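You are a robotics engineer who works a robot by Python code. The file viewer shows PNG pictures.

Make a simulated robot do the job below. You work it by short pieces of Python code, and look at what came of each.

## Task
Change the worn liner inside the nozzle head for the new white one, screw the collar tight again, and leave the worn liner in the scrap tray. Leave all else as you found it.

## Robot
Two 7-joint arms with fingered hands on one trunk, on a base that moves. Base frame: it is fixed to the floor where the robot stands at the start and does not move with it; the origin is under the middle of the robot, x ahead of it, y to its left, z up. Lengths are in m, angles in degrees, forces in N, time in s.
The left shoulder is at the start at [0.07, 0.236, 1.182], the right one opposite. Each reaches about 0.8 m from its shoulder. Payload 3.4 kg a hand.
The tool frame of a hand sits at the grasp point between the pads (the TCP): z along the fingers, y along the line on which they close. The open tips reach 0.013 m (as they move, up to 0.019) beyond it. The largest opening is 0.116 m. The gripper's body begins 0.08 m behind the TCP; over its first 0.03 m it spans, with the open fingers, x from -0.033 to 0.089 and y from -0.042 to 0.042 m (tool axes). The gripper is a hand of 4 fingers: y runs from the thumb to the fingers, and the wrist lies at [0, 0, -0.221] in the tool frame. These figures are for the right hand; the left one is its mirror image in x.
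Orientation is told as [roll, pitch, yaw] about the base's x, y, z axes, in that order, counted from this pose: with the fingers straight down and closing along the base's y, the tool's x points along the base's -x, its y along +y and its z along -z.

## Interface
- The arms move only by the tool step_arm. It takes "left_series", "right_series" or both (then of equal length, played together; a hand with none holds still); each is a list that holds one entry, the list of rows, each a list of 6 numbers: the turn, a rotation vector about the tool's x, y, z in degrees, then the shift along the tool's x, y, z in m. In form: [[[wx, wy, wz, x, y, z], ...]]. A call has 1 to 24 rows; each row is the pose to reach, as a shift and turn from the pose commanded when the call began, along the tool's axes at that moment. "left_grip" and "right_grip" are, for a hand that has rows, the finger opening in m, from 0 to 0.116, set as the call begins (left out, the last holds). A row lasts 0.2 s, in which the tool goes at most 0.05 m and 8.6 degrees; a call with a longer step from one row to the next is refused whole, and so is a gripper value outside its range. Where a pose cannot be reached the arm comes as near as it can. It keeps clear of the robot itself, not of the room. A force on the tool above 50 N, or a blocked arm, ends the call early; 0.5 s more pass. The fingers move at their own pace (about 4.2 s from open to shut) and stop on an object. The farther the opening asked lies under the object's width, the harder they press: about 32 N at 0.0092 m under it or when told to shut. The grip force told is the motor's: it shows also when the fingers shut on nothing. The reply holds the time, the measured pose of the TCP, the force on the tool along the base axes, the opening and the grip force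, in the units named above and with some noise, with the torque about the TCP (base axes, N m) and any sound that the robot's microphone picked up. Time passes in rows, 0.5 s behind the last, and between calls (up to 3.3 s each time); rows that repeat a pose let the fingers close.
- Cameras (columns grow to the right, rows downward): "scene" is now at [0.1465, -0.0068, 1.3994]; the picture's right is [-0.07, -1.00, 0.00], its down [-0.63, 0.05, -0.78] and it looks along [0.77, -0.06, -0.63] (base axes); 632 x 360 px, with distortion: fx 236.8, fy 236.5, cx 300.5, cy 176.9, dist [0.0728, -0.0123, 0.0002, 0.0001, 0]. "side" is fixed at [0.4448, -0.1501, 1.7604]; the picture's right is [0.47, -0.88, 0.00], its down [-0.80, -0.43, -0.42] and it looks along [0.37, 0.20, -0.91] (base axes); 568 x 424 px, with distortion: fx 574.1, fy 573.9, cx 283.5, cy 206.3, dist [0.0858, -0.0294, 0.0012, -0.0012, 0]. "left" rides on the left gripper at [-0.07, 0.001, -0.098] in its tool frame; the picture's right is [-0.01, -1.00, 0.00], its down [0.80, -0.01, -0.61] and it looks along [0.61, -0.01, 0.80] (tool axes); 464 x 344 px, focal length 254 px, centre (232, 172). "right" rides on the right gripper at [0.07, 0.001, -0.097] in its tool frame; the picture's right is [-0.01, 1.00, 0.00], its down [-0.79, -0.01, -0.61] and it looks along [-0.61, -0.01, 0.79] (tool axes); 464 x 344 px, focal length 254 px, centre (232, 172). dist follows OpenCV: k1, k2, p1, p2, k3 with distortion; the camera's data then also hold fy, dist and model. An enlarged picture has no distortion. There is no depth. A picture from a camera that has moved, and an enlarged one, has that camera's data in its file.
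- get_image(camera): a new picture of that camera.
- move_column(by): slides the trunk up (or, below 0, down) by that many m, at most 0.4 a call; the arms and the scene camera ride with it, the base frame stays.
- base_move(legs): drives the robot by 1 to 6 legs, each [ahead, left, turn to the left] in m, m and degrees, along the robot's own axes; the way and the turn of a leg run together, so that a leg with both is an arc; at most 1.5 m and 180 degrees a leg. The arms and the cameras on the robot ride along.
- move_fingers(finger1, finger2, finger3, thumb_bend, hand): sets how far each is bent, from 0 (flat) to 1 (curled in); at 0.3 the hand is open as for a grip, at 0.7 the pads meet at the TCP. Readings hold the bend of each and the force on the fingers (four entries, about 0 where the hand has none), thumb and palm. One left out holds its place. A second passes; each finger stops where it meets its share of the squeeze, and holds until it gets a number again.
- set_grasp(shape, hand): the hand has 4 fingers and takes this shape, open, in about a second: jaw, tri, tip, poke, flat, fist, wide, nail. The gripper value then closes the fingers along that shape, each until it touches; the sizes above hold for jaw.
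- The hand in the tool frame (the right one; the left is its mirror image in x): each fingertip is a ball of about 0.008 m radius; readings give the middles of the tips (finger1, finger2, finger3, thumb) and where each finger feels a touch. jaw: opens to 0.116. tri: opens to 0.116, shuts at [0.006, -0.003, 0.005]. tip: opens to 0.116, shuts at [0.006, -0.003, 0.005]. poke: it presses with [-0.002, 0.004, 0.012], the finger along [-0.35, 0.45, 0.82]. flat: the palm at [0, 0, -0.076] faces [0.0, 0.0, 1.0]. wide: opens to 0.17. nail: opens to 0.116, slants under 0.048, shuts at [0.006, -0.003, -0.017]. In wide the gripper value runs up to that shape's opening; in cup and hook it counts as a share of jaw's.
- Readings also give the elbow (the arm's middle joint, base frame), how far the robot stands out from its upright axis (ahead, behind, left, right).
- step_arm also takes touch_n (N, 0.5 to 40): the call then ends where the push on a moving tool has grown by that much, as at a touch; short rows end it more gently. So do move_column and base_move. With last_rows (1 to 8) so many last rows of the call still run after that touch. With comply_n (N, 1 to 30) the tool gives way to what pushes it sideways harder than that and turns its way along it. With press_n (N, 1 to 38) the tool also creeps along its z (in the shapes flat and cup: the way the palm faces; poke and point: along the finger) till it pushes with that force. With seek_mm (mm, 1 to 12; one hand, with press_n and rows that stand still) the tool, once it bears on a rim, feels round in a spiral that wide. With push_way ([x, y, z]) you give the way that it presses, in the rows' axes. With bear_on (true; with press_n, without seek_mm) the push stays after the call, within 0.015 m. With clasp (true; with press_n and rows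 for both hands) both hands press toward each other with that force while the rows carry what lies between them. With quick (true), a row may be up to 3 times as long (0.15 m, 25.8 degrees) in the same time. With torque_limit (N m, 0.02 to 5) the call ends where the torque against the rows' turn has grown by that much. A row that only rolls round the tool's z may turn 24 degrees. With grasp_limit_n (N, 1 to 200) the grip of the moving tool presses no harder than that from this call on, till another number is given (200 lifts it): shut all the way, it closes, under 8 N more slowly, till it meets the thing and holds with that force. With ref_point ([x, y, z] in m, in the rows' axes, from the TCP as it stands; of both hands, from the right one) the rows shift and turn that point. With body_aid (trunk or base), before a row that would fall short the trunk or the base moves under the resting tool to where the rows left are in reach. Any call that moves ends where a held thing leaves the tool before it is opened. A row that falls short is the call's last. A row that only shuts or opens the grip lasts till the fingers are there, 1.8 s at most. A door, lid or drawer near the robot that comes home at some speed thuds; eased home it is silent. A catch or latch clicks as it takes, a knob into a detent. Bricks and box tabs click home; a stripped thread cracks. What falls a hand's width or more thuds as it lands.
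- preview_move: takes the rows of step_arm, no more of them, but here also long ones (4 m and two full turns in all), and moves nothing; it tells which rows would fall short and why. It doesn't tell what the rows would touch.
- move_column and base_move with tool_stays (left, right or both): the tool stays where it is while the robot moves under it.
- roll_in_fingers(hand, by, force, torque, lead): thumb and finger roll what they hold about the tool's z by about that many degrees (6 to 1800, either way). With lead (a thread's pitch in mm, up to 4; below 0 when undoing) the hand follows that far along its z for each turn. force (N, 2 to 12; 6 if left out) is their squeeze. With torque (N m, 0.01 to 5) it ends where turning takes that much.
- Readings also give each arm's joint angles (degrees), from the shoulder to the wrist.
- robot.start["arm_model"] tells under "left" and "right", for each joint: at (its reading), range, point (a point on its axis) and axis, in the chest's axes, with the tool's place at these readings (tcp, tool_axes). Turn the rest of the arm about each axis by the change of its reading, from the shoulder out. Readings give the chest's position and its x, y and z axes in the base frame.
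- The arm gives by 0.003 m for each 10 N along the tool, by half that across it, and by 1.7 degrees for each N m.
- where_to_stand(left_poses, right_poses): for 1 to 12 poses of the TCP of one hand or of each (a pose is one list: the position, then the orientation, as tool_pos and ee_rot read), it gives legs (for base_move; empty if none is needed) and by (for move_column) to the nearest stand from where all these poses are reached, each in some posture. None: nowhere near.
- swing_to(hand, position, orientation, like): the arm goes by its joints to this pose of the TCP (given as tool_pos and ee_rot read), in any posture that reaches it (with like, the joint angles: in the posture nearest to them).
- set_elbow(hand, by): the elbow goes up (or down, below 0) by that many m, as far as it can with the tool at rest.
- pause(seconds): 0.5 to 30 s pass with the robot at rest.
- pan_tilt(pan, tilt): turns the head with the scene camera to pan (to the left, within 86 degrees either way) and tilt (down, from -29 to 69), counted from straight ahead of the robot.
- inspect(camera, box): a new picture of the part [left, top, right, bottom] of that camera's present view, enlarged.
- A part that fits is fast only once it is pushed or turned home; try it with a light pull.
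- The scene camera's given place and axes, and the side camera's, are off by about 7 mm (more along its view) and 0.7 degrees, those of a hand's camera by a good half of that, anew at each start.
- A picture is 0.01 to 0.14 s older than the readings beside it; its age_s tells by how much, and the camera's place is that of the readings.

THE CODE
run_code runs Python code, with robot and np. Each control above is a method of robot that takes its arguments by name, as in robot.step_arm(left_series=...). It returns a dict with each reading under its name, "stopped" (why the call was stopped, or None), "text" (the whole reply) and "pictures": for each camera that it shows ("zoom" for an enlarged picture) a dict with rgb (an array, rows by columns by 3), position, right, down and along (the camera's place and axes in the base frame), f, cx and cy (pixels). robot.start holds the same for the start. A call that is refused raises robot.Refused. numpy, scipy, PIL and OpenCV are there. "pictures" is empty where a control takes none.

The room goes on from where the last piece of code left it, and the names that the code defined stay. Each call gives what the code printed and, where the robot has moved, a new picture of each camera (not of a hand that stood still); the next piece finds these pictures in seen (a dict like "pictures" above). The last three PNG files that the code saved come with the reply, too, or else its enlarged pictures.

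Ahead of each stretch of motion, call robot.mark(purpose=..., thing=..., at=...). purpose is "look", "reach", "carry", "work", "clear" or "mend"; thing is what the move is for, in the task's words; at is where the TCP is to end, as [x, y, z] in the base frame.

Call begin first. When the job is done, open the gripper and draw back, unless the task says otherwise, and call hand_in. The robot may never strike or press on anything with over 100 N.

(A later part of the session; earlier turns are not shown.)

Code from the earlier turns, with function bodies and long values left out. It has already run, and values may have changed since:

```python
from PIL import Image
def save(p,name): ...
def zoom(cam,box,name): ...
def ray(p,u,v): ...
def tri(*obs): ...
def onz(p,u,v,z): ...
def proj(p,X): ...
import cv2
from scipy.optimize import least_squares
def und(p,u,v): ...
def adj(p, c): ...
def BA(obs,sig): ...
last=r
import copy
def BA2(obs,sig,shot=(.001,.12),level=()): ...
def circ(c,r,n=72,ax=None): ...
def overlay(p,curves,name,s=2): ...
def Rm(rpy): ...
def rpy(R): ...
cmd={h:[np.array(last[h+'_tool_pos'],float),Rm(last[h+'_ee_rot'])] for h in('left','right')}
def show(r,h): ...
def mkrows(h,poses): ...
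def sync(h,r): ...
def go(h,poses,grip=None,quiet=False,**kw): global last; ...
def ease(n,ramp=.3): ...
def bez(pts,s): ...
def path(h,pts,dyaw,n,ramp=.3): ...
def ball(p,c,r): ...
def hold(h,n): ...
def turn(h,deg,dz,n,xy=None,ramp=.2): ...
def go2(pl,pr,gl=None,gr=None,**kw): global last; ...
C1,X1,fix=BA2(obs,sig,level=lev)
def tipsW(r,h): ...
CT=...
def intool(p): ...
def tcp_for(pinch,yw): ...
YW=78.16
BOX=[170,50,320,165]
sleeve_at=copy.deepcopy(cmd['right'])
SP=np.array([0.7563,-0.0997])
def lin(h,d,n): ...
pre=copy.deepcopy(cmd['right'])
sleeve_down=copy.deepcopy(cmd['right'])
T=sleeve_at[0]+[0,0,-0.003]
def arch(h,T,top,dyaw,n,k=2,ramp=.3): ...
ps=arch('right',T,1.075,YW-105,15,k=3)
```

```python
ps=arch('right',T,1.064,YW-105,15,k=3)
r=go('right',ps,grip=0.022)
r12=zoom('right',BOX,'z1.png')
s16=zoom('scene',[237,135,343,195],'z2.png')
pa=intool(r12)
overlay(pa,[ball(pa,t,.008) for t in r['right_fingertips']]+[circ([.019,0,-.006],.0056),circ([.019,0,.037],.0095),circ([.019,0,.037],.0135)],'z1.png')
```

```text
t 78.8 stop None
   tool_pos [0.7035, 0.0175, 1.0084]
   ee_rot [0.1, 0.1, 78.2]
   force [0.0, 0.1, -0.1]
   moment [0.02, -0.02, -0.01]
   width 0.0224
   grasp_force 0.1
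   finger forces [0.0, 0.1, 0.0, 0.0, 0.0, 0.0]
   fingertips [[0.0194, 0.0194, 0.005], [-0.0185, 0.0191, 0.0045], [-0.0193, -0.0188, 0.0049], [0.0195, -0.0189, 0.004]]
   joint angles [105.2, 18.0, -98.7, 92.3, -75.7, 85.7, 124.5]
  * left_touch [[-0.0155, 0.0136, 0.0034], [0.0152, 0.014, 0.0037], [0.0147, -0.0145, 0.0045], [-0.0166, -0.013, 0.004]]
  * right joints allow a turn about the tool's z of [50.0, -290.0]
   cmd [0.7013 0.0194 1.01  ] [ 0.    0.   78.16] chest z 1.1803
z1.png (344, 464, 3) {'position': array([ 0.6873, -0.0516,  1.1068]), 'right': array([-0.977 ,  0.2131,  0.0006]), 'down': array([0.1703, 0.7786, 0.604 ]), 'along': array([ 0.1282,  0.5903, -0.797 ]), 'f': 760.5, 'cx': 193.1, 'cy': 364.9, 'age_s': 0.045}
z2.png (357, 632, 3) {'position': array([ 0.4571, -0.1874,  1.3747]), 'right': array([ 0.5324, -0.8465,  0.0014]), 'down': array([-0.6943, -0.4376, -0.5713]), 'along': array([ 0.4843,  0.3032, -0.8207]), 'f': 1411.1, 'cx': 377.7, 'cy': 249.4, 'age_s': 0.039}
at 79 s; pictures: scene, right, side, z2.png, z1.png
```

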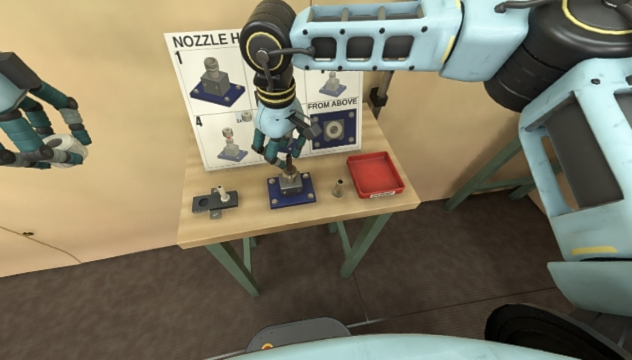

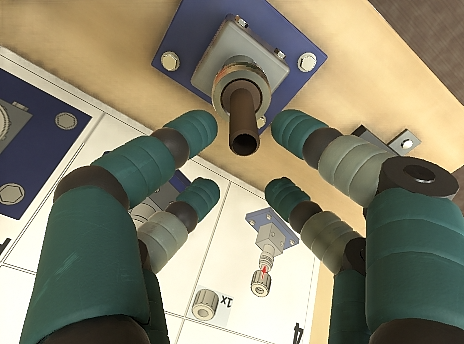

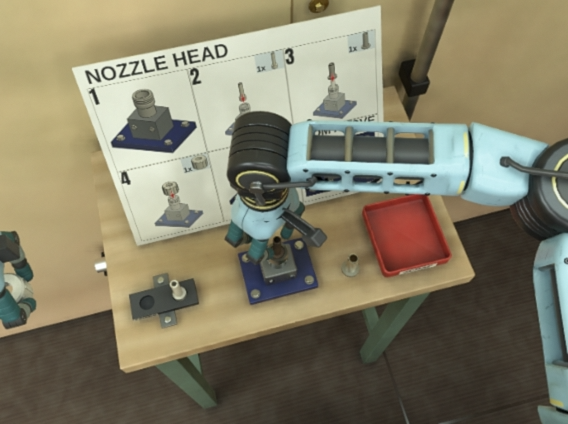

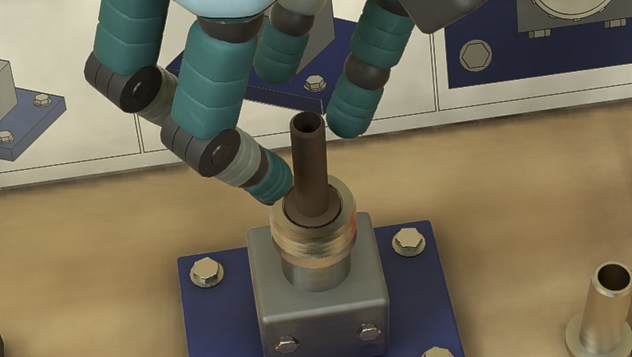

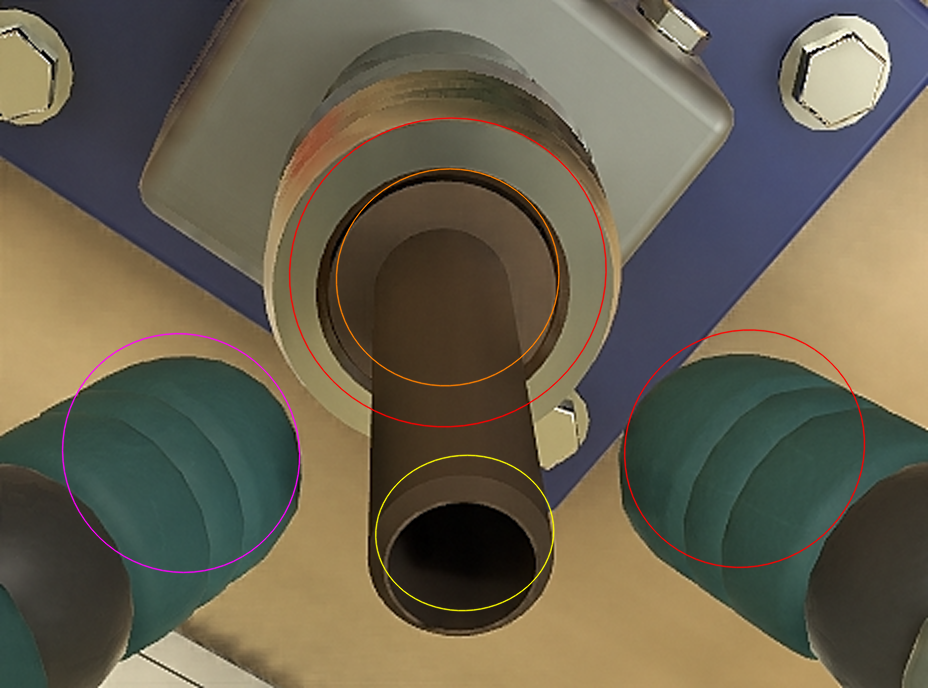

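```python
Rc=cmd['right'][1]
P=(cmd['right'][0]+Rc@np.array([-.0005,0,0]),Rc)
r=go('right',[P]*6,grip=0.002,grasp_limit_n=7)
r13=zoom('right',BOX,'z1.png');s17=zoom('scene',[237,135,343,195],'z4.png')
liner_at=copy.deepcopy(cmd['right']);liner_at_r=r
if r['right_finger forces'][0]>3 and r['right_finger forces'][4]>3:
    robot.mark(purpose='carry',thing='worn liner (to the scrap tray)',at=[0.841,-0.134,0.93])
    r=go('right',turn('right',0,0.024,6),touch_n=5)
    liner_up=copy.deepcopy(cmd['right']);liner_up_r=r
    l21=zoom('left',[200,230,290,300],'z1.png')
    r14=zoom('right',BOX,'z2.png')
    s18=zoom('scene',[237,135,343,195],'z3.png')
```

```text
t 81.0 stop None
   tool_pos [0.7031, 0.0179, 1.0085]
   ee_rot [0.1, 0.1, 78.3]
   force [-0.1, -0.8, 1.0]
   moment [0.03, 0.0, -0.01]
   width 0.0065
   grasp_force 6.7
   finger forces [6.8, 0.1, 0.1, 0.0, 6.8, 0.0]
   fingertips [[0.0191, 0.0114, 0.0046], [-0.019, 0.0058, 0.0036], [-0.0193, -0.0058, 0.0034], [0.0189, -0.012, 0.0034]]
   joint angles [105.2, 17.9, -98.7, 92.2, -75.6, 85.7, 124.5]
  * left_mean force [0.04, -0.27, -0.52]
  * left_touch [[-0.0157, 0.0139, 0.0035], [0.0147, 0.0145, 0.0039], [0.0148, -0.0144, 0.004], [-0.0165, -0.0134, 0.004]]
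  * right_mean force [-0.22, 0.27, -0.14]
  * right_touch [[0.0192, 0.0057, 0.0042], None, None, [0.0183, -0.0051, 0.0046]]
  * right joints allow a turn about the tool's z of [50.0, -290.0]
   cmd [0.7014 0.0199 1.01  ] [ 0.    0.   78.16] chest z 1.1803
z1.png (344, 464, 3) {'position': array([ 0.687 , -0.0512,  1.1068]), 'right': array([-0.9771,  0.2127,  0.0009]), 'down': array([0.1701, 0.7786, 0.6041]), 'along': array([ 0.1278,  0.5904, -0.7969]), 'f': 760.5, 'cx': 193.1, 'cy': 364.9, 'age_s': 0.037}
z4.png (357, 632, 3) {'position': array([ 0.457 , -0.1874,  1.3747]), 'right': array([ 0.5323, -0.8465,  0.0015]), 'down': array([-0.6943, -0.4376, -0.5714]), 'along': array([ 0.4843,  0.3032, -0.8207]), 'f': 1411.1, 'cx': 377.7, 'cy': 249.4, 'age_s': 0.031}
t 82.7 stop None
   tool_pos [0.7019, 0.0187, 1.0332]
   ee_rot [0.1, 0.1, 78.3]
   force [-0.3, -0.3, -0.6]
   moment [-0.01, -0.01, -0.02]
   width 0.0063
   grasp_force 7.5
   finger forces [6.8, 0.0, 0.0, 0.1, 6.8, 0.0]
   fingertips [[0.0191, 0.0114, 0.0046], [-0.019, 0.0058, 0.0036], [-0.0193, -0.0058, 0.0034], [0.0189, -0.012, 0.0034]]
   joint angles [107.2, 17.5, -96.9, 90.9, -73.6, 88.3, 124.0]
  * left_touch [[-0.0155, 0.0139, 0.0035], [0.0147, 0.0138, 0.0042], [0.0159, -0.0135, 0.0041], [-0.0166, -0.0139, 0.0039]]
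  * right_touch [[0.0183, 0.0059, 0.0045], None, None, [0.0179, -0.0054, 0.0041]]
  * right joints allow a turn about the tool's z of [50.0, -290.0]
   cmd [0.7014 0.0199 1.034 ] [ 0.    0.   78.16] chest z 1.1803
z1.png (344, 464, 3) {'position': array([0.4202, 0.2598, 1.2223]), 'right': array([0.7185, 0.6956, 0.0013]), 'down': array([ 0.5534, -0.5727,  0.6047]), 'along': array([ 0.4214, -0.4337, -0.7964]), 'f': 1249.4, 'cx': 168.1, 'cy': -285.0, 'age_s': 0.05}
z2.png (344, 464, 3) {'position': array([ 0.6864, -0.0496,  1.132 ]), 'right': array([-0.9773,  0.2119,  0.0002]), 'down': array([0.1689, 0.7784, 0.6045]), 'along': array([ 0.128 ,  0.5909, -0.7966]), 'f': 760.5, 'cx': 193.1, 'cy': 364.9, 'age_s': 0.048}
z3.png (357, 632, 3) {'position': array([ 0.457 , -0.1874,  1.3747]), 'right': array([ 0.5323, -0.8465,  0.0015]), 'down': array([-0.6943, -0.4376, -0.5714]), 'along': array([ 0.4844,  0.3032, -0.8207]), 'f': 1411.1, 'cx': 377.7, 'cy': 249.4, 'age_s': 0.042}
at 83 s; pictures: scene, right, side, z1.png, z2.png, z3.png
```

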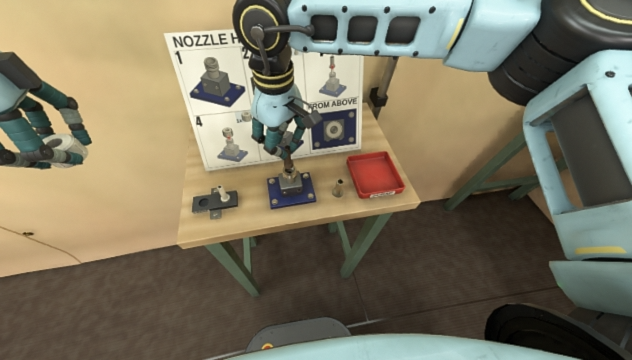

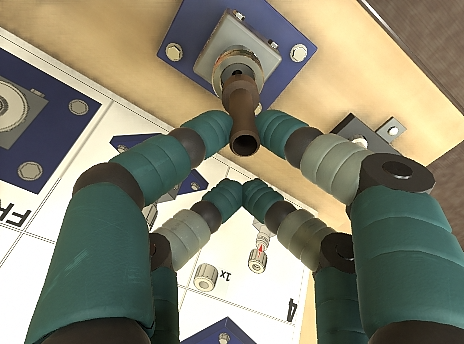

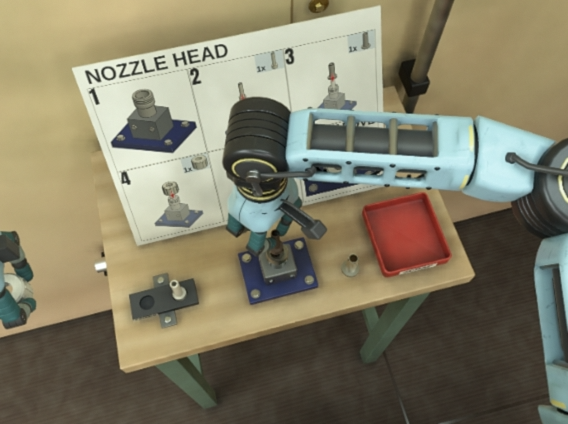

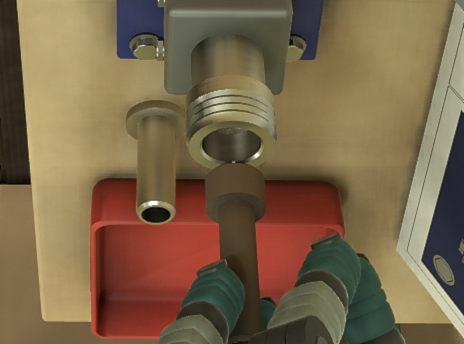

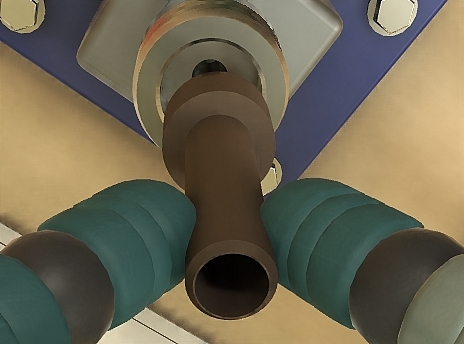

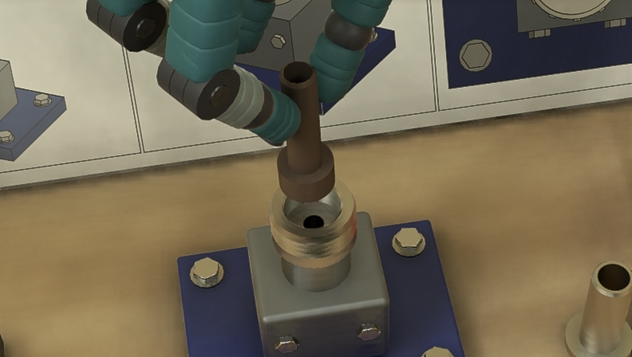

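```python
r14b=zoom('right',[160,0,320,120],'z4.png')
T=tcp_for([0.846,-0.152,0.936],90)
robot.mark(purpose='carry',thing='worn liner (to the scrap tray)',at=(T-[0,0,.008]).tolist())
S=cmd['right'][0]
ps=path('right',[[S[0],S[1],1.05],[T[0],T[1],1.06],[T[0],T[1],1.03],T],90-YW,11)
r=go('right',ps)
pre=copy.deepcopy(cmd['right']);pre_r=r
def touch(h,d,n,tn,**kw):
    pre=copy.deepcopy(cmd[h]);off=kw.pop('zoff',0.0013)
    r=go(h,lin(h,d,n),touch_n=tn,**kw)
    if r['stopped']: cmd[h]=[np.array([pre[0][0],pre[0][1],r[h+'_tool_pos'][2]+off]),pre[1]]
    return r
if not r['stopped']:
    r=touch('right',[0,0,-0.014],12,2)
r15=zoom('right',BOX,'z2.png')
s19=zoom('scene',[322,145,427,205],'z3.png')
```

```text
z4.png (344, 464, 3) {'position': array([ 0.6864, -0.0496,  1.132 ]), 'right': array([-0.9773,  0.2119,  0.0002]), 'down': array([0.1689, 0.7784, 0.6045]), 'along': array([ 0.128 ,  0.5909, -0.7966]), 'f': 728.8, 'cx': 209.1, 'cy': 493.1, 'age_s': 0.048}
t 85.9 stop None
   tool_pos [0.8466, -0.1368, 0.9419]
   ee_rot [0.4, 0.0, 89.9]
   force [0.1, 0.9, 0.0]
   moment [0.0, -0.02, 0.0]
   width 0.0063
   grasp_force 7.1
   finger forces [6.9, 0.0, 0.1, 0.0, 6.9, 0.0]
   fingertips [[0.0191, 0.0114, 0.0046], [-0.019, 0.0058, 0.0036], [-0.0193, -0.0058, 0.0034], [0.0189, -0.012, 0.0034]]
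   joint angles [99.5, 54.2, -104.3, 107.0, -86.5, 82.0, 92.2]
  * left_touch [[-0.0152, 0.0137, 0.004], [0.0149, 0.0142, 0.0039], [0.0149, -0.0138, 0.0029], [-0.0164, -0.0133, 0.0046]]
  * right_touch [[0.0184, 0.0054, 0.0043], None, None, [0.018, -0.0067, 0.0043]]
  * right joints allow a turn about the tool's z of [80.0, -260.0]
   cmd [ 0.846 -0.133  0.941] [ 0.  0. 90.] chest z 1.1816
t 88.1 stop stopped in row 8 (right hand): the force on the tool changed by as much as was asked; the commanded pose now lies on the row's line, as far along as the tool got
   tool_pos [0.8484, -0.1338, 0.9347]
   ee_rot [0.4, 0.1, 89.9]
   force [-0.2, -0.1, 0.9]
   moment [0.0, 0.02, 0.01]
   width 0.0063
   grasp_force 6.9
   finger forces [7.0, 0.1, 0.0, 0.0, 6.9, 0.0]
   fingertips [[0.0191, 0.0114, 0.0046], [-0.019, 0.0058, 0.0036], [-0.0193, -0.0058, 0.0034], [0.0189, -0.012, 0.0034]]
   joint angles [98.5, 53.6, -104.5, 106.5, -87.1, 81.2, 92.3]
  * left_touch [[-0.0151, 0.0142, 0.0048], [0.0148, 0.0139, 0.0043], [0.015, -0.0141, 0.0037], [-0.0162, -0.0134, 0.0044]]
  * right_touch [[0.0188, 0.0059, 0.0035], None, None, [0.0178, -0.0055, 0.0035]]
  * right joints allow a turn about the tool's z of [80.0, -260.0]
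  * stopped in row 8 (right hand) the force on the tool changed by as much as was asked; the commanded pose now lies on the row's line, as far along as the tool got
   cmd [ 0.8484 -0.1338  0.9347] [ 0.4  0.1 89.9] chest z 1.1815
z2.png (344, 464, 3) {'position': array([ 0.8466, -0.2036,  1.0305]), 'right': array([-0.9999,  0.0103,  0.0053]), 'down': array([0.0114, 0.7954, 0.6061]), 'along': array([ 0.002 ,  0.6061, -0.7954]), 'f': 760.5, 'cx': 193.1, 'cy': 364.9, 'age_s': 0.026}
z3.png (357, 632, 3) {'position': array([ 0.4575, -0.1884,  1.3755]), 'right': array([ 0.5323, -0.8465,  0.0006]), 'down': array([-0.6945, -0.4372, -0.5715]), 'along': array([ 0.484 ,  0.3038, -0.8206]), 'f': 1411.1, 'cx': -117.8, 'cy': 190.0, 'age_s': 0.053}
at 88 s; pictures: scene, right, side, z4.png, z2.png, z3.png
```

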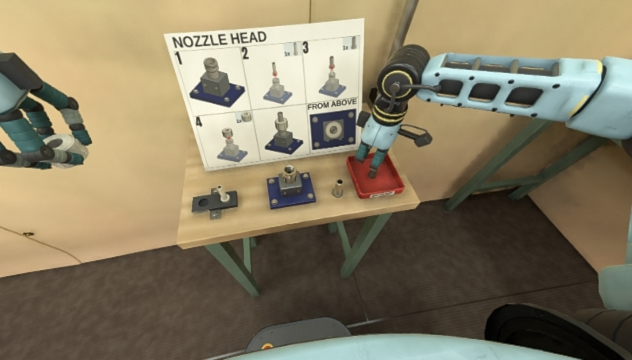

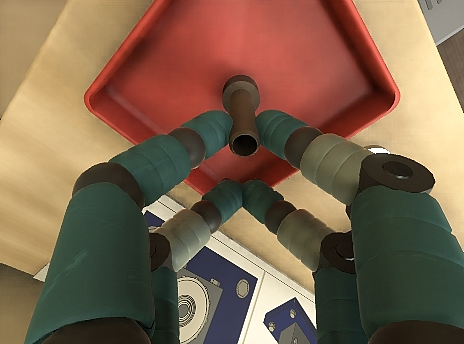

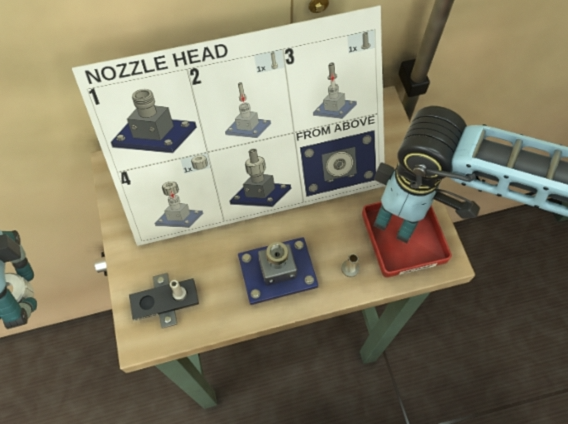

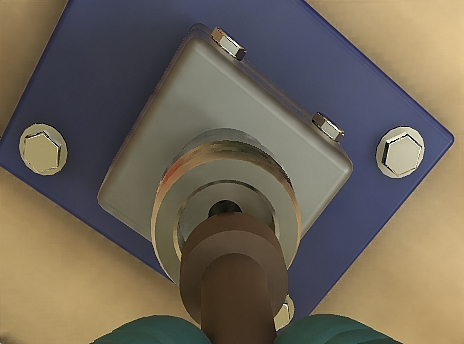

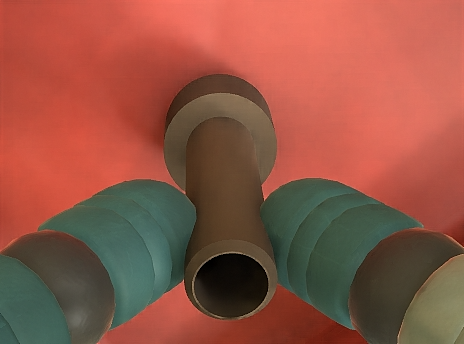

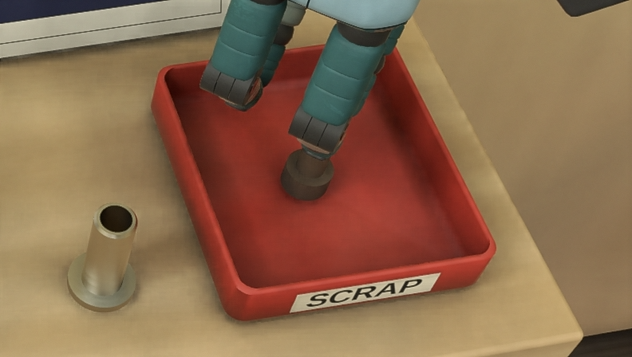

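```python
robot.mark(purpose='clear',thing='worn liner',at=(cmd['right'][0]+[0,0,.05]).tolist())
r=go('right',hold('right',3),grip=0.022,quiet=True)
TN=tcp_for([0.5937,0.1141,0.934],YW)+[0,0.001,0]
ps=arch('right',TN+[0,0,0.02],1.025,YW-90,17,k=4)
print(np.array([[*p,rpy(R)[2]] for p,R in ps]))
pv=robot.preview_move(right_series=[mkrows('right',ps+[(TN,ps[-1][1])])])['text'];print(pv)
if 'every row is in reach' in pv:
    robot.mark(purpose='reach',thing='new white liner',at=TN.tolist())
    r=go('right',ps)
    r16=zoom('right',[160,20,320,140],'z1.png')
    s20=zoom('scene',[165,160,270,220],'z2.png')
    s21=zoom('scene',[322,145,427,205],'z3.png')
```

```text
[[ 0.846  -0.133   0.94   90.0015]
 [ 0.846  -0.133   0.9522 90.0015]
 [ 0.846  -0.133   0.9724 90.0008]
 [ 0.8452 -0.1321  1.0006 89.9611]
 [ 0.8269 -0.1125  1.0204 89.0934]
 [ 0.799  -0.0825  1.0234 87.759 ]
 [ 0.7709 -0.0523  1.0243 86.4195]
 [ 0.7427 -0.0221  1.0246 85.0798]
 [ 0.7146  0.008   1.0247 83.7399]
 [ 0.6865  0.0382  1.0246 82.4001]
 [ 0.6584  0.0684  1.0242 81.0603]
 [ 0.6303  0.0985  1.0231 79.7224]
 [ 0.6058  0.1249  1.0185 78.5528]
 [ 0.5977  0.1336  0.9954 78.1665]
 [ 0.5976  0.1337  0.9752 78.1616]
 [ 0.5976  0.1337  0.963  78.1615]
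 [ 0.5976  0.1337  0.959  78.1615]]
every row is in reach
right fingertips at the last pose, as now bent (base frame): [[0.577, 0.119, 0.931], [0.585, 0.156, 0.932], [0.621, 0.148, 0.931], [0.614, 0.111, 0.932]]
t 94.1 stop None
   tool_pos [0.6011, 0.133, 0.9546]
   ee_rot [-0.1, 0.1, 78.2]
   force [0.9, -0.3, 0.3]
   moment [0.0, 0.0, 0.02]
   width 0.023
   grasp_force 0.1
   finger forces [0.0, 0.1, 0.0, 0.0, 0.0, 0.0]
   fingertips [[0.0196, 0.0195, 0.0051], [-0.0191, 0.0186, 0.0038], [-0.0193, -0.019, 0.0052], [0.0187, -0.019, 0.0043]]
   joint angles [96.7, -14.9, -99.9, 58.9, -78.5, 83.4, 124.6]
  * left_touch [[-0.0152, 0.0139, 0.0036], [0.0151, 0.0135, 0.0034], [0.0146, -0.0138, 0.0026], [-0.0159, -0.0139, 0.0037]]
  * right joints allow a turn about the tool's z of [50.0, -290.0]
   cmd [0.5976 0.1337 0.959 ] [ 0.    0.   78.16] chest z 1.1828
z1.png (344, 464, 3) {'position': array([0.5848, 0.0641, 1.0526]), 'right': array([-0.9768,  0.2142, -0.0035]), 'down': array([0.1684, 0.7772, 0.6063]), 'along': array([ 0.1326,  0.5917, -0.7952]), 'f': 728.8, 'cx': 209.1, 'cy': 435.7, 'age_s': 0.042}
z2.png (357, 632, 3) {'position': array([ 0.4563, -0.1866,  1.3759]), 'right': array([ 0.5323, -0.8465,  0.0022]), 'down': array([-0.694 , -0.4379, -0.5715]), 'along': array([ 0.4847,  0.3027, -0.8206]), 'f': 1414.8, 'cx': 803.0, 'cy': 100.6, 'age_s': 0.036}
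z3.png (357, 632, 3) {'position': array([ 0.4563, -0.1866,  1.3759]), 'right': array([ 0.5323, -0.8465,  0.0022]), 'down': array([-0.694 , -0.4379, -0.5715]), 'along': array([ 0.4847,  0.3027, -0.8206]), 'f': 1411.1, 'cx': -117.8, 'cy': 190.0, 'age_s': 0.036}
at 94 s; pictures: scene, right, side, z1.png, z2.png, z3.png
```

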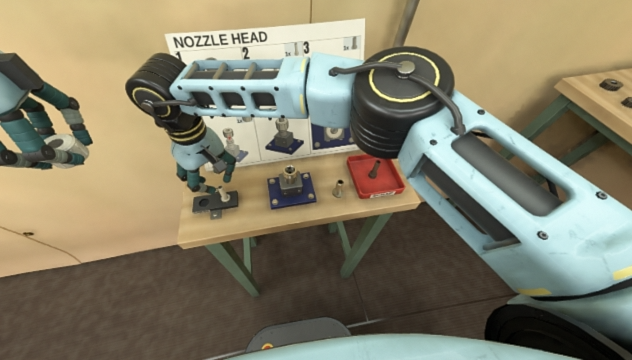

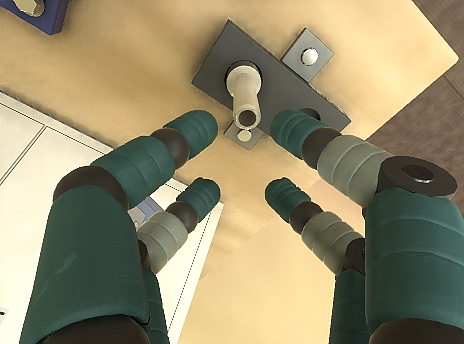

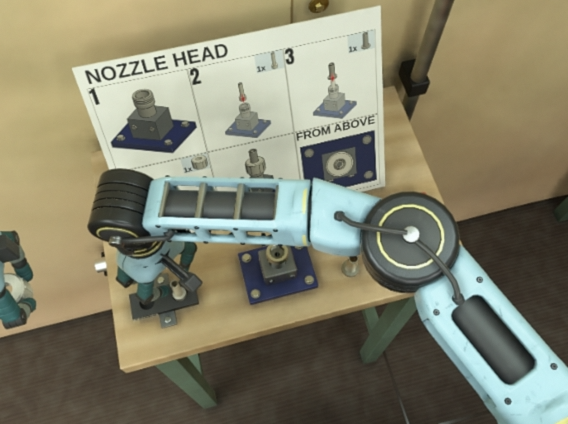

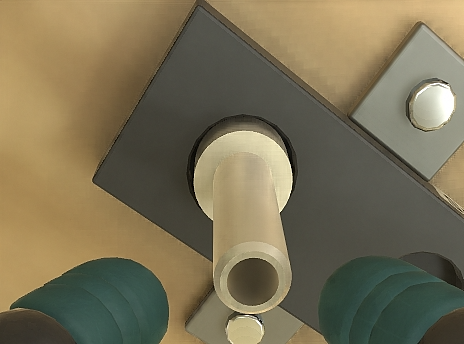

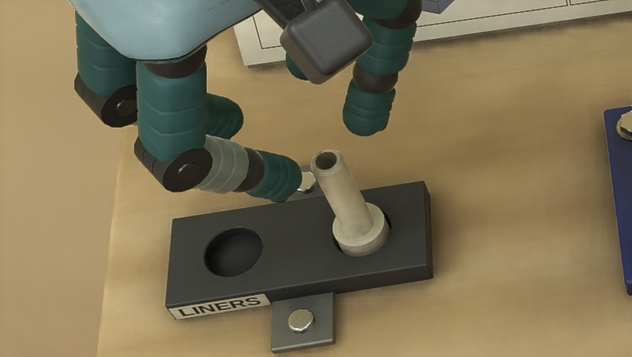

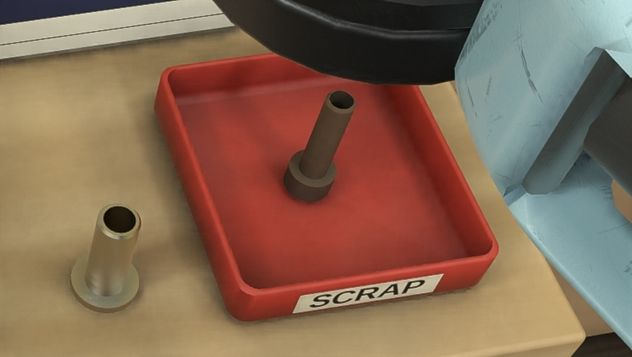

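```python
def locate(c,p,pts):
    q=adj(p,C1[c])
    def f(x):
        qq=adj(q,np.r_[0,0,0,x[3:]]);qq['position']=q['position']+x[:3];return qq
    s=least_squares(lambda x:np.r_[np.concatenate([proj(f(x),X1[n])-uv for n,uv in pts.items()]),x[:3]/.002,x[3:]/np.radians(.12)],np.zeros(6),x_scale=.001)
    print('loc',s.x[:3],np.degrees(s.x[3:]),s.fun[:-6].round(1))
    return f(s.x)
Rct=np.array([CT['right'],CT['down'],CT['along']]).T
def toolpose(q):
    R=np.array([q['right'],q['down'],q['along']]).T@np.linalg.inv(Rct)
    return q['position']-R@CT['position'],R
q=locate('right',r16,{'hbF':(434,106),'hbB':(245,334),'hBR':(93,182),'liner':(253,282)})
tp,Rt=toolpose(q);print('TCP',tp,rpy(Rt),'liner in tool',Rt.T@(X1['liner']-tp))
q2=locate('right',r14b,{'bFL':(402,154),'bBR':(40,152),'pFL':(455,146)})
tp2,Rt2=toolpose(q2);print('TCP at liner_up',tp2,rpy(Rt2),liner_up[0])
qs=locate('scene',s18,{'bBL':(206,269),'bBR':(408,239),'pBL':(177,257),'pBR':(429,220)})
wt=tri((qs,296,73),(dict(q2,f=r14['f'],cx=r14['cx'],cy=r14['cy']),231,286));print('worn top',wt,Rt2.T@(wt[0]-tp2))
qs=locate('scene',s20,{'hbF':(301,319),'hFL':(166,307),'hBR':(424,181),'hBL':(172,219),'liner':(326,161)})
overlay(qs,[ball(qs,tp+Rt@np.array(t),.0075) for t in [[.019,.0192,.0045],[.019,-.0192,.0045],[-.019,.0192,.0045]]],'z1.png')
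```

```text
loc [ 0.001   0.0002 -0.0013] [ 0.0219 -0.0119  0.0507] [ 0.1  1.2  0.9 -0.9 -0.8 -0.5 -0.1  0. ]
TCP [0.5992 0.1325 0.9569] [-0.0581  0.0596 77.9836] liner in tool [0.0191 0.0016 0.0119]
loc [ 0.001  -0.0003 -0.0017] [ 0.0245  0.0492 -0.1441] [-0.1  3.   0.3  0.9 -0.3 -4. ]
TCP at liner_up [0.7001 0.0182 1.0357] [ 0.0826  0.1897 78.313 ] [0.7014 0.0199 1.034 ]
loc [-0.0006 -0.0001  0.0009] [ 0.001  -0.0101 -0.0357] [-0.6 -0.2  0.7 -0.6 -0.1  0.9 -0.  -0. ]
worn top (array([0.6968, 0.0018, 1.0429]), [0.0002, 0.0002]) [ 0.0168 -0.0001 -0.0071]
loc [-0.0002  0.0003 -0.0002] [-0.0073 -0.006   0.0165] [-0.2  0.2 -0.6 -0.5 -0.2 -0.4  0.7  0.4  0.3  0.2]
at 94 s; pictures: z1.png
```

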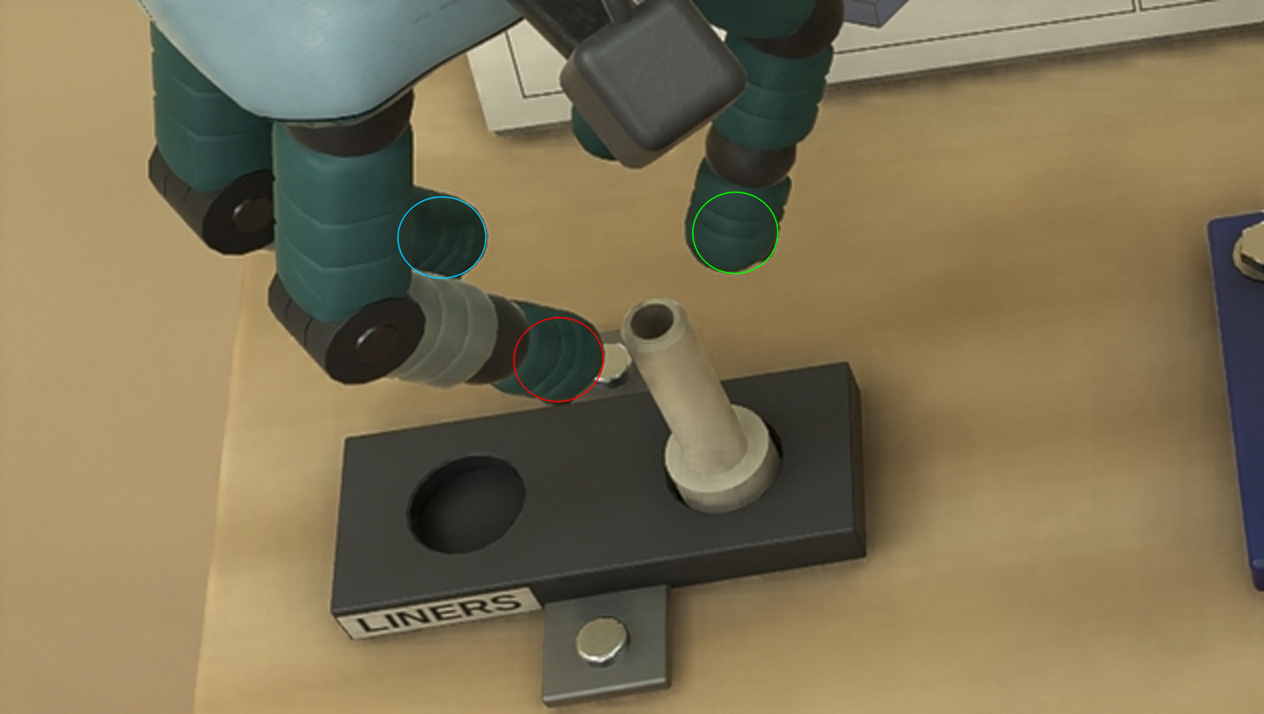

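```python
Rc=cmd['right'][1]
T=cmd['right'][0]+Rc@np.array([.0007,.0009,.0195])
r=go('right',path('right',[T],0,4),grip=0.019)
r17=zoom('right',BOX,'z1.png')
s22=zoom('scene',[165,160,270,220],'z2.png')
```

```text
t 95.3 stop None
   tool_pos [0.6001, 0.1343, 0.9375]
   ee_rot [-0.1, 0.1, 78.2]
   force [0.9, 0.2, -0.7]
   moment [-0.02, 0.0, -0.03]
   width 0.0182
   grasp_force 0.1
   finger forces [0.0, 0.0, 0.0, 0.1, 0.0, 0.0]
   fingertips [[0.0186, 0.0181, 0.0049], [-0.0197, 0.0173, 0.0044], [-0.0192, -0.017, 0.0042], [0.0192, -0.0183, 0.0053]]
   joint angles [94.8, -15.4, -101.3, 58.3, -79.4, 81.8, 124.5]
  * left_touch [[-0.0148, 0.0135, 0.0042], [0.0158, 0.0142, 0.0037], [0.0147, -0.0138, 0.0041], [-0.0162, -0.0128, 0.0039]]
  * right joints allow a turn about the tool's z of [50.0, -290.0]
   cmd [0.5966 0.1332 0.9395] [ 0.    0.   78.16] chest z 1.1828
z1.png (344, 464, 3) {'position': array([0.5853, 0.0655, 1.0347]), 'right': array([-0.9769,  0.2139, -0.0005]), 'down': array([0.17  , 0.7783, 0.6044]), 'along': array([ 0.1297,  0.5904, -0.7967]), 'f': 760.5, 'cx': 193.1, 'cy': 364.9, 'age_s': 0.021}
z2.png (357, 632, 3) {'position': array([ 0.4564, -0.1866,  1.3759]), 'right': array([ 0.5323, -0.8465,  0.0022]), 'down': array([-0.6941, -0.4379, -0.5714]), 'along': array([ 0.4847,  0.3027, -0.8207]), 'f': 1414.8, 'cx': 803.0, 'cy': 100.6, 'age_s': 0.048}
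at 95 s; pictures: scene, right, side, z1.png, z2.png
```

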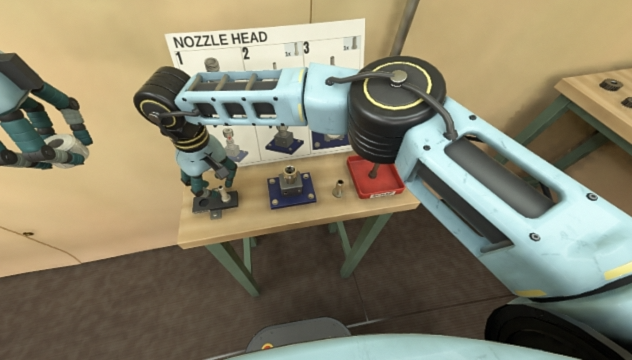

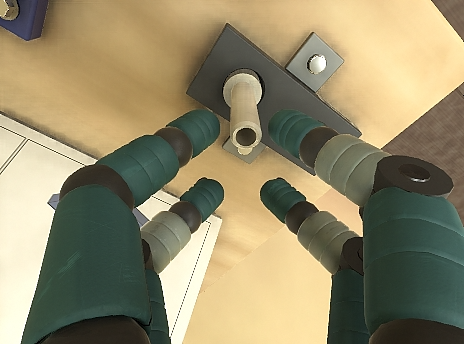

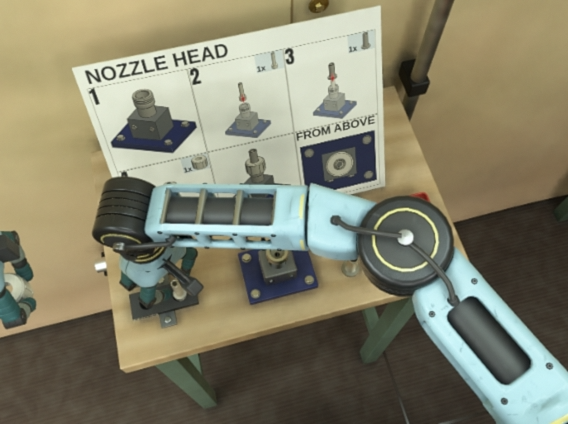

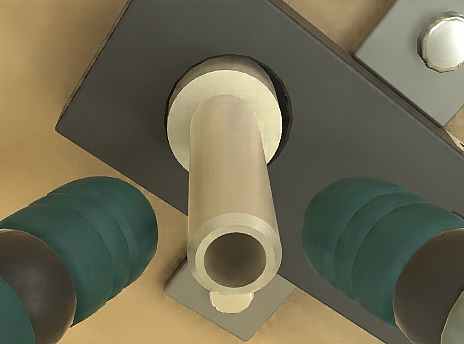

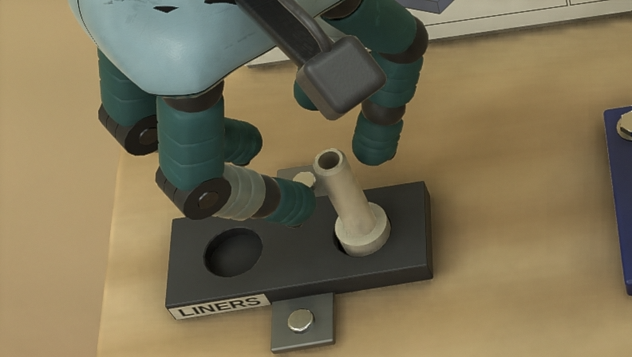

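```python
Rc=cmd['right'][1]
P=(cmd['right'][0]+Rc@np.array([.0012,.0004,.0012]),Rc)
r=go('right',[P]*6,grip=0.002,grasp_limit_n=7)
r18=zoom('right',BOX,'z1.png')
s23=zoom('scene',[165,160,270,220],'z2.png')
```

```text
t 97.0 stop None
   tool_pos [0.5998, 0.1314, 0.9345]
   ee_rot [-0.1, 0.1, 78.2]
   force [0.0, -0.5, -0.3]
   moment [-0.02, 0.04, 0.02]
   width 0.0043
   grasp_force 6.7
   finger forces [6.1, 0.1, 0.0, 0.1, 6.2, 0.1]
   fingertips [[0.0191, 0.0119, 0.0046], [-0.0194, 0.0067, 0.0034], [-0.0196, -0.0048, 0.0036], [0.0192, -0.0121, 0.0048]]
   joint angles [94.8, -15.1, -101.5, 59.1, -79.6, 81.5, 125.0]
  * left_mean force [-0.18, -0.18, -0.31]
  * left_touch [[-0.0154, 0.0143, 0.0046], [0.0147, 0.0146, 0.0043], [0.0147, -0.0141, 0.0043], [-0.0161, -0.013, 0.0039]]
  * right_mean force [-0.08, -0.16, 0.4]
  * right_touch [[0.0185, 0.0058, 0.0042], None, None, [0.0195, -0.0053, 0.005]]
  * right joints allow a turn about the tool's z of [50.0, -290.0]
   cmd [0.5959 0.1321 0.9383] [ 0.    0.   78.16] chest z 1.1828
z1.png (344, 464, 3) {'position': array([0.5831, 0.0623, 1.0326]), 'right': array([-0.9766,  0.2151, -0.0003]), 'down': array([0.171 , 0.7771, 0.6059]), 'along': array([ 0.1306,  0.5916, -0.7956]), 'f': 760.5, 'cx': 193.1, 'cy': 364.9, 'age_s': 0.048}
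z2.png (357, 632, 3) {'position': array([ 0.4564, -0.1866,  1.3759]), 'right': array([ 0.5323, -0.8465,  0.0022]), 'down': array([-0.694 , -0.4379, -0.5715]), 'along': array([ 0.4847,  0.3027, -0.8206]), 'f': 1414.8, 'cx': 803.0, 'cy': 100.6, 'age_s': 0.043}
at 97 s; pictures: scene, right, side, z1.png, z2.png
```

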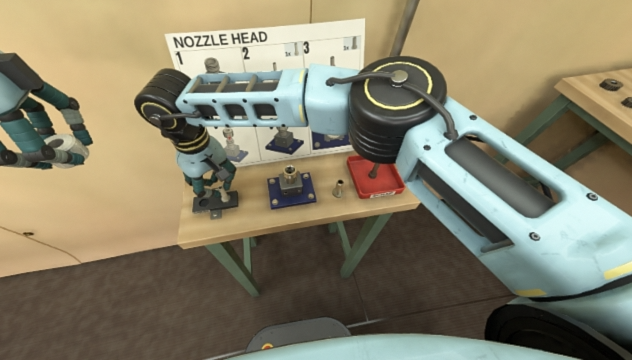

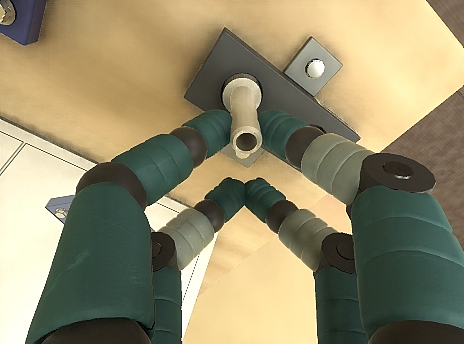

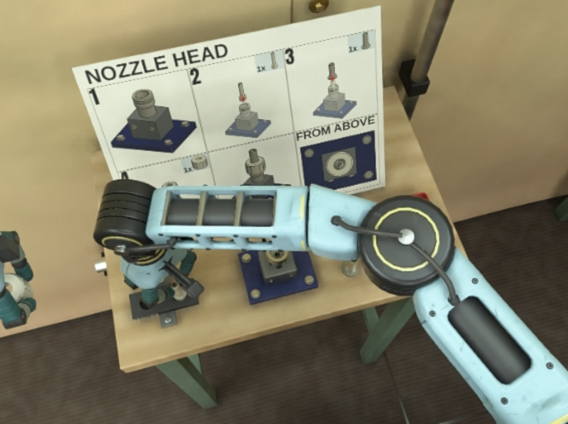

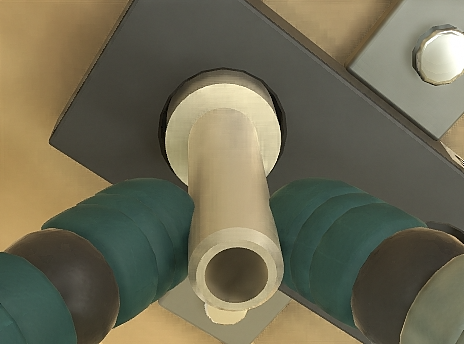

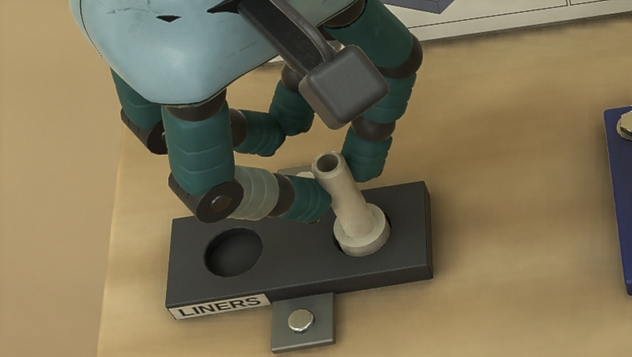

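```python
T=liner_up[0]-Rc@np.array([.0011,.0007,0]);T[2]=1.030
robot.mark(purpose='carry',thing='new white liner (into the nozzle head)',at=[T[0],T[1],1.010])
ps=arch('right',T,1.05,0,15,k=3,ramp=.4)
print(np.array([p for p,R in ps]))
r=go('right',ps)
r19=zoom('right',BOX,'z1.png')
s24=zoom('scene',[237,135,343,195],'z2.png')
l22=zoom('left',[200,230,290,300],'z3.png')
```

```text
[[0.5959 0.1321 0.9407]
 [0.5959 0.1321 0.9479]
 [0.5959 0.1321 0.9598]
 [0.596  0.1321 0.9765]
 [0.5963 0.1318 0.998 ]
 [0.5988 0.1291 1.0239]
 [0.6127 0.1146 1.0427]
 [0.6321 0.0942 1.0476]
 [0.6519 0.0735 1.0491]
 [0.6701 0.0545 1.0493]
 [0.6849 0.039  1.0487]
 [0.6964 0.027  1.0469]
 [0.7021 0.021  1.0395]
 [0.7023 0.0208 1.0324]
 [0.7023 0.0208 1.03  ]]
t 100.4 stop None
   tool_pos [0.7035, 0.0205, 1.0289]
   ee_rot [-0.1, 0.1, 78.2]
   force [0.9, 0.3, -0.6]
   moment [-0.02, 0.02, 0.01]
   width 0.0043
   grasp_force 7.4
   finger forces [6.4, 0.0, 0.0, 0.0, 6.3, 0.0]
   fingertips [[0.0191, 0.0119, 0.0046], [-0.0194, 0.0067, 0.0034], [-0.0196, -0.0048, 0.0036], [0.0182, -0.0111, 0.0031]]
   joint angles [104.9, 17.5, -95.1, 90.7, -76.0, 89.3, 124.4]
  * left_touch [[-0.0151, 0.0137, 0.0035], [0.015, 0.0139, 0.0046], [0.0148, -0.0145, 0.0039], [-0.0152, -0.0131, 0.0041]]
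  * right_touch [[0.0193, 0.0063, 0.0046], None, None, [0.0186, -0.0051, 0.0056]]
  * right joints allow a turn about the tool's z of [50.0, -290.0]
   cmd [0.7023 0.0208 1.03  ] [ 0.    0.   78.16] chest z 1.1828
z1.png (344, 464, 3) {'position': array([ 0.6898, -0.0486,  1.1269]), 'right': array([-0.9766,  0.2151, -0.0008]), 'down': array([0.1706, 0.7774, 0.6054]), 'along': array([ 0.1308,  0.5911, -0.7959]), 'f': 760.5, 'cx': 193.1, 'cy': 364.9, 'age_s': 0.02}
z2.png (357, 632, 3) {'position': array([ 0.4569, -0.1872,  1.3759]), 'right': array([ 0.5323, -0.8465,  0.0016]), 'down': array([-0.6943, -0.4376, -0.5714]), 'along': array([ 0.4844,  0.3031, -0.8207]), 'f': 1411.1, 'cx': 377.7, 'cy': 249.4, 'age_s': 0.048}
z3.png (344, 464, 3) {'position': array([0.4193, 0.2606, 1.2218]), 'right': array([0.7183, 0.6957, 0.0008]), 'down': array([ 0.5537, -0.5724,  0.6048]), 'along': array([ 0.4212, -0.434 , -0.7964]), 'f': 1249.4, 'cx': 168.1, 'cy': -285.0, 'age_s': 0.022}
at 100 s; pictures: scene, right, side, z1.png, z2.png, z3.png
```

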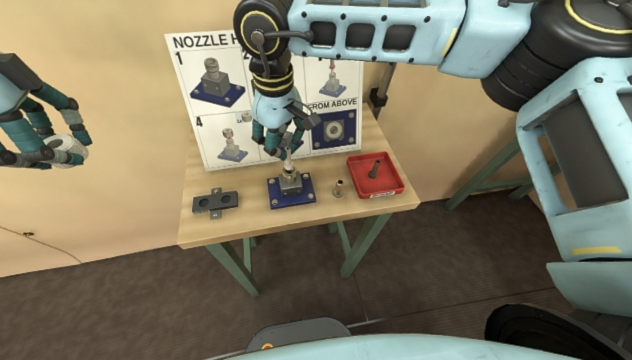

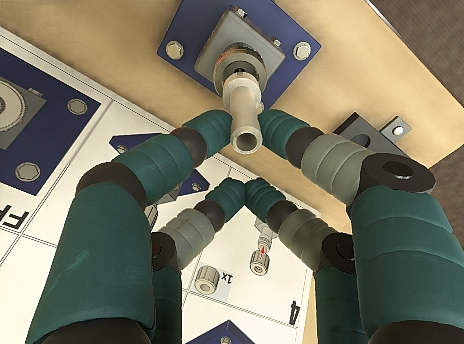

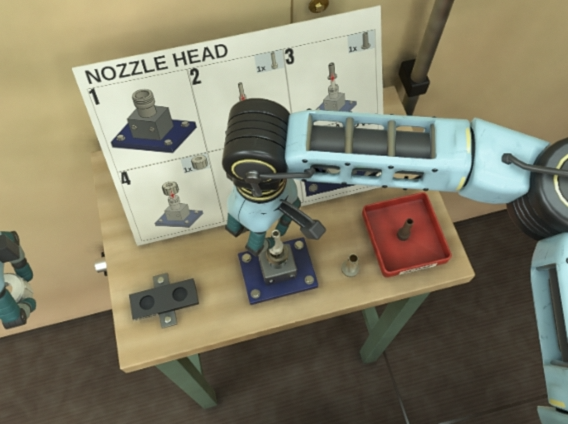

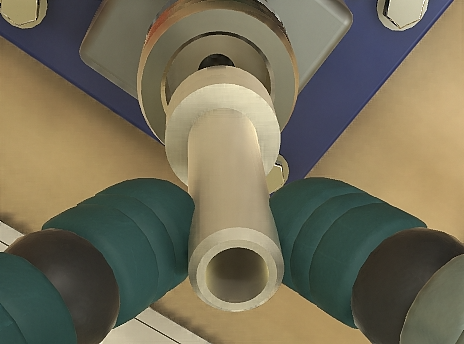

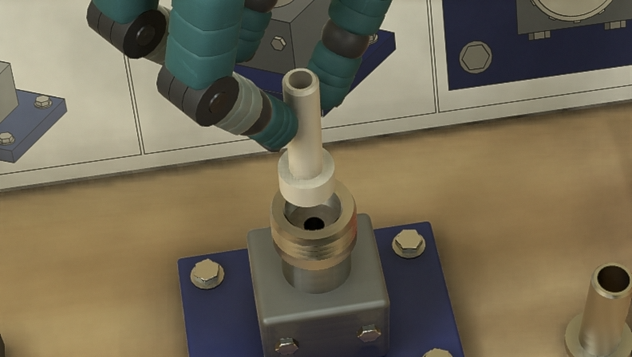

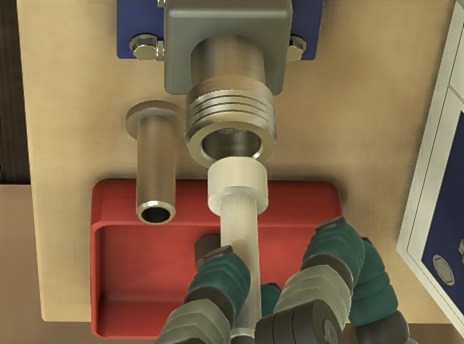

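```python
def side_off(c,p,uref,zref,uobj,zobj,ax=(0.6986,0.0005)):
    q=adj(p,C1[c]);A=np.array([*ax,zref]);B=np.array([*ax,zobj])
    e=1e-4
    g=np.array([(proj(q,B+d)-proj(q,B))[0]/e for d in([e,0,0],[0,e,0])])
    return g,(uobj-uref)-(proj(q,B)[0]-proj(q,A)[0])
def solve(*os):
    G=np.array([o[0] for o in os]);d=np.array([o[1] for o in os]);x=np.linalg.lstsq(G,d,rcond=None)[0]
    print('offset mm',x*1000,'px',d.round(1),'res',(G@x-d).round(1));return x
def big(p,box,name,s=5):
    im=np.asarray(p['rgb']).astype(np.uint8)[box[1]:box[3],box[0]:box[2]]
    im=cv2.resize(im,None,fx=s,fy=s,interpolation=cv2.INTER_CUBIC).copy()
    for u in range(box[0]//10*10+10,box[2],10):
        x=(u-box[0])*s;cv2.line(im,(x,0),(x,8),(255,255,0),1);cv2.putText(im,str(u),(x-12,20),0,.35,(255,255,0))
    Image.fromarray(im).save(name)
print('worn');solve(side_off('left',l21,231.5,.973,235.5,.993),side_off('scene',s18,313,.973,305.5,.993),side_off('right',r14,210.5,.973,219,.996))
print('new');x=solve(side_off('left',l22,231.5,.973,238,.989),side_off('scene',s24,313,.973,306.5,.989),side_off('right',r19,217.5,.973,223.5,.992))
big(l22,[170,90,300,230],'z1.png');big(s24,[250,130,380,270],'z2.png')
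```

```text
worn
offset mm [-1.0535  1.537 ] px [ 1.2 -5.1  7.6] res [-0.1 -0.2 -0.1]
new
offset mm [-0.1694  2.0376] px [ 4.3 -4.7  3.3] res [-0.3 -0.4 -0.2]
at 100 s; pictures: z1.png, z2.png
```

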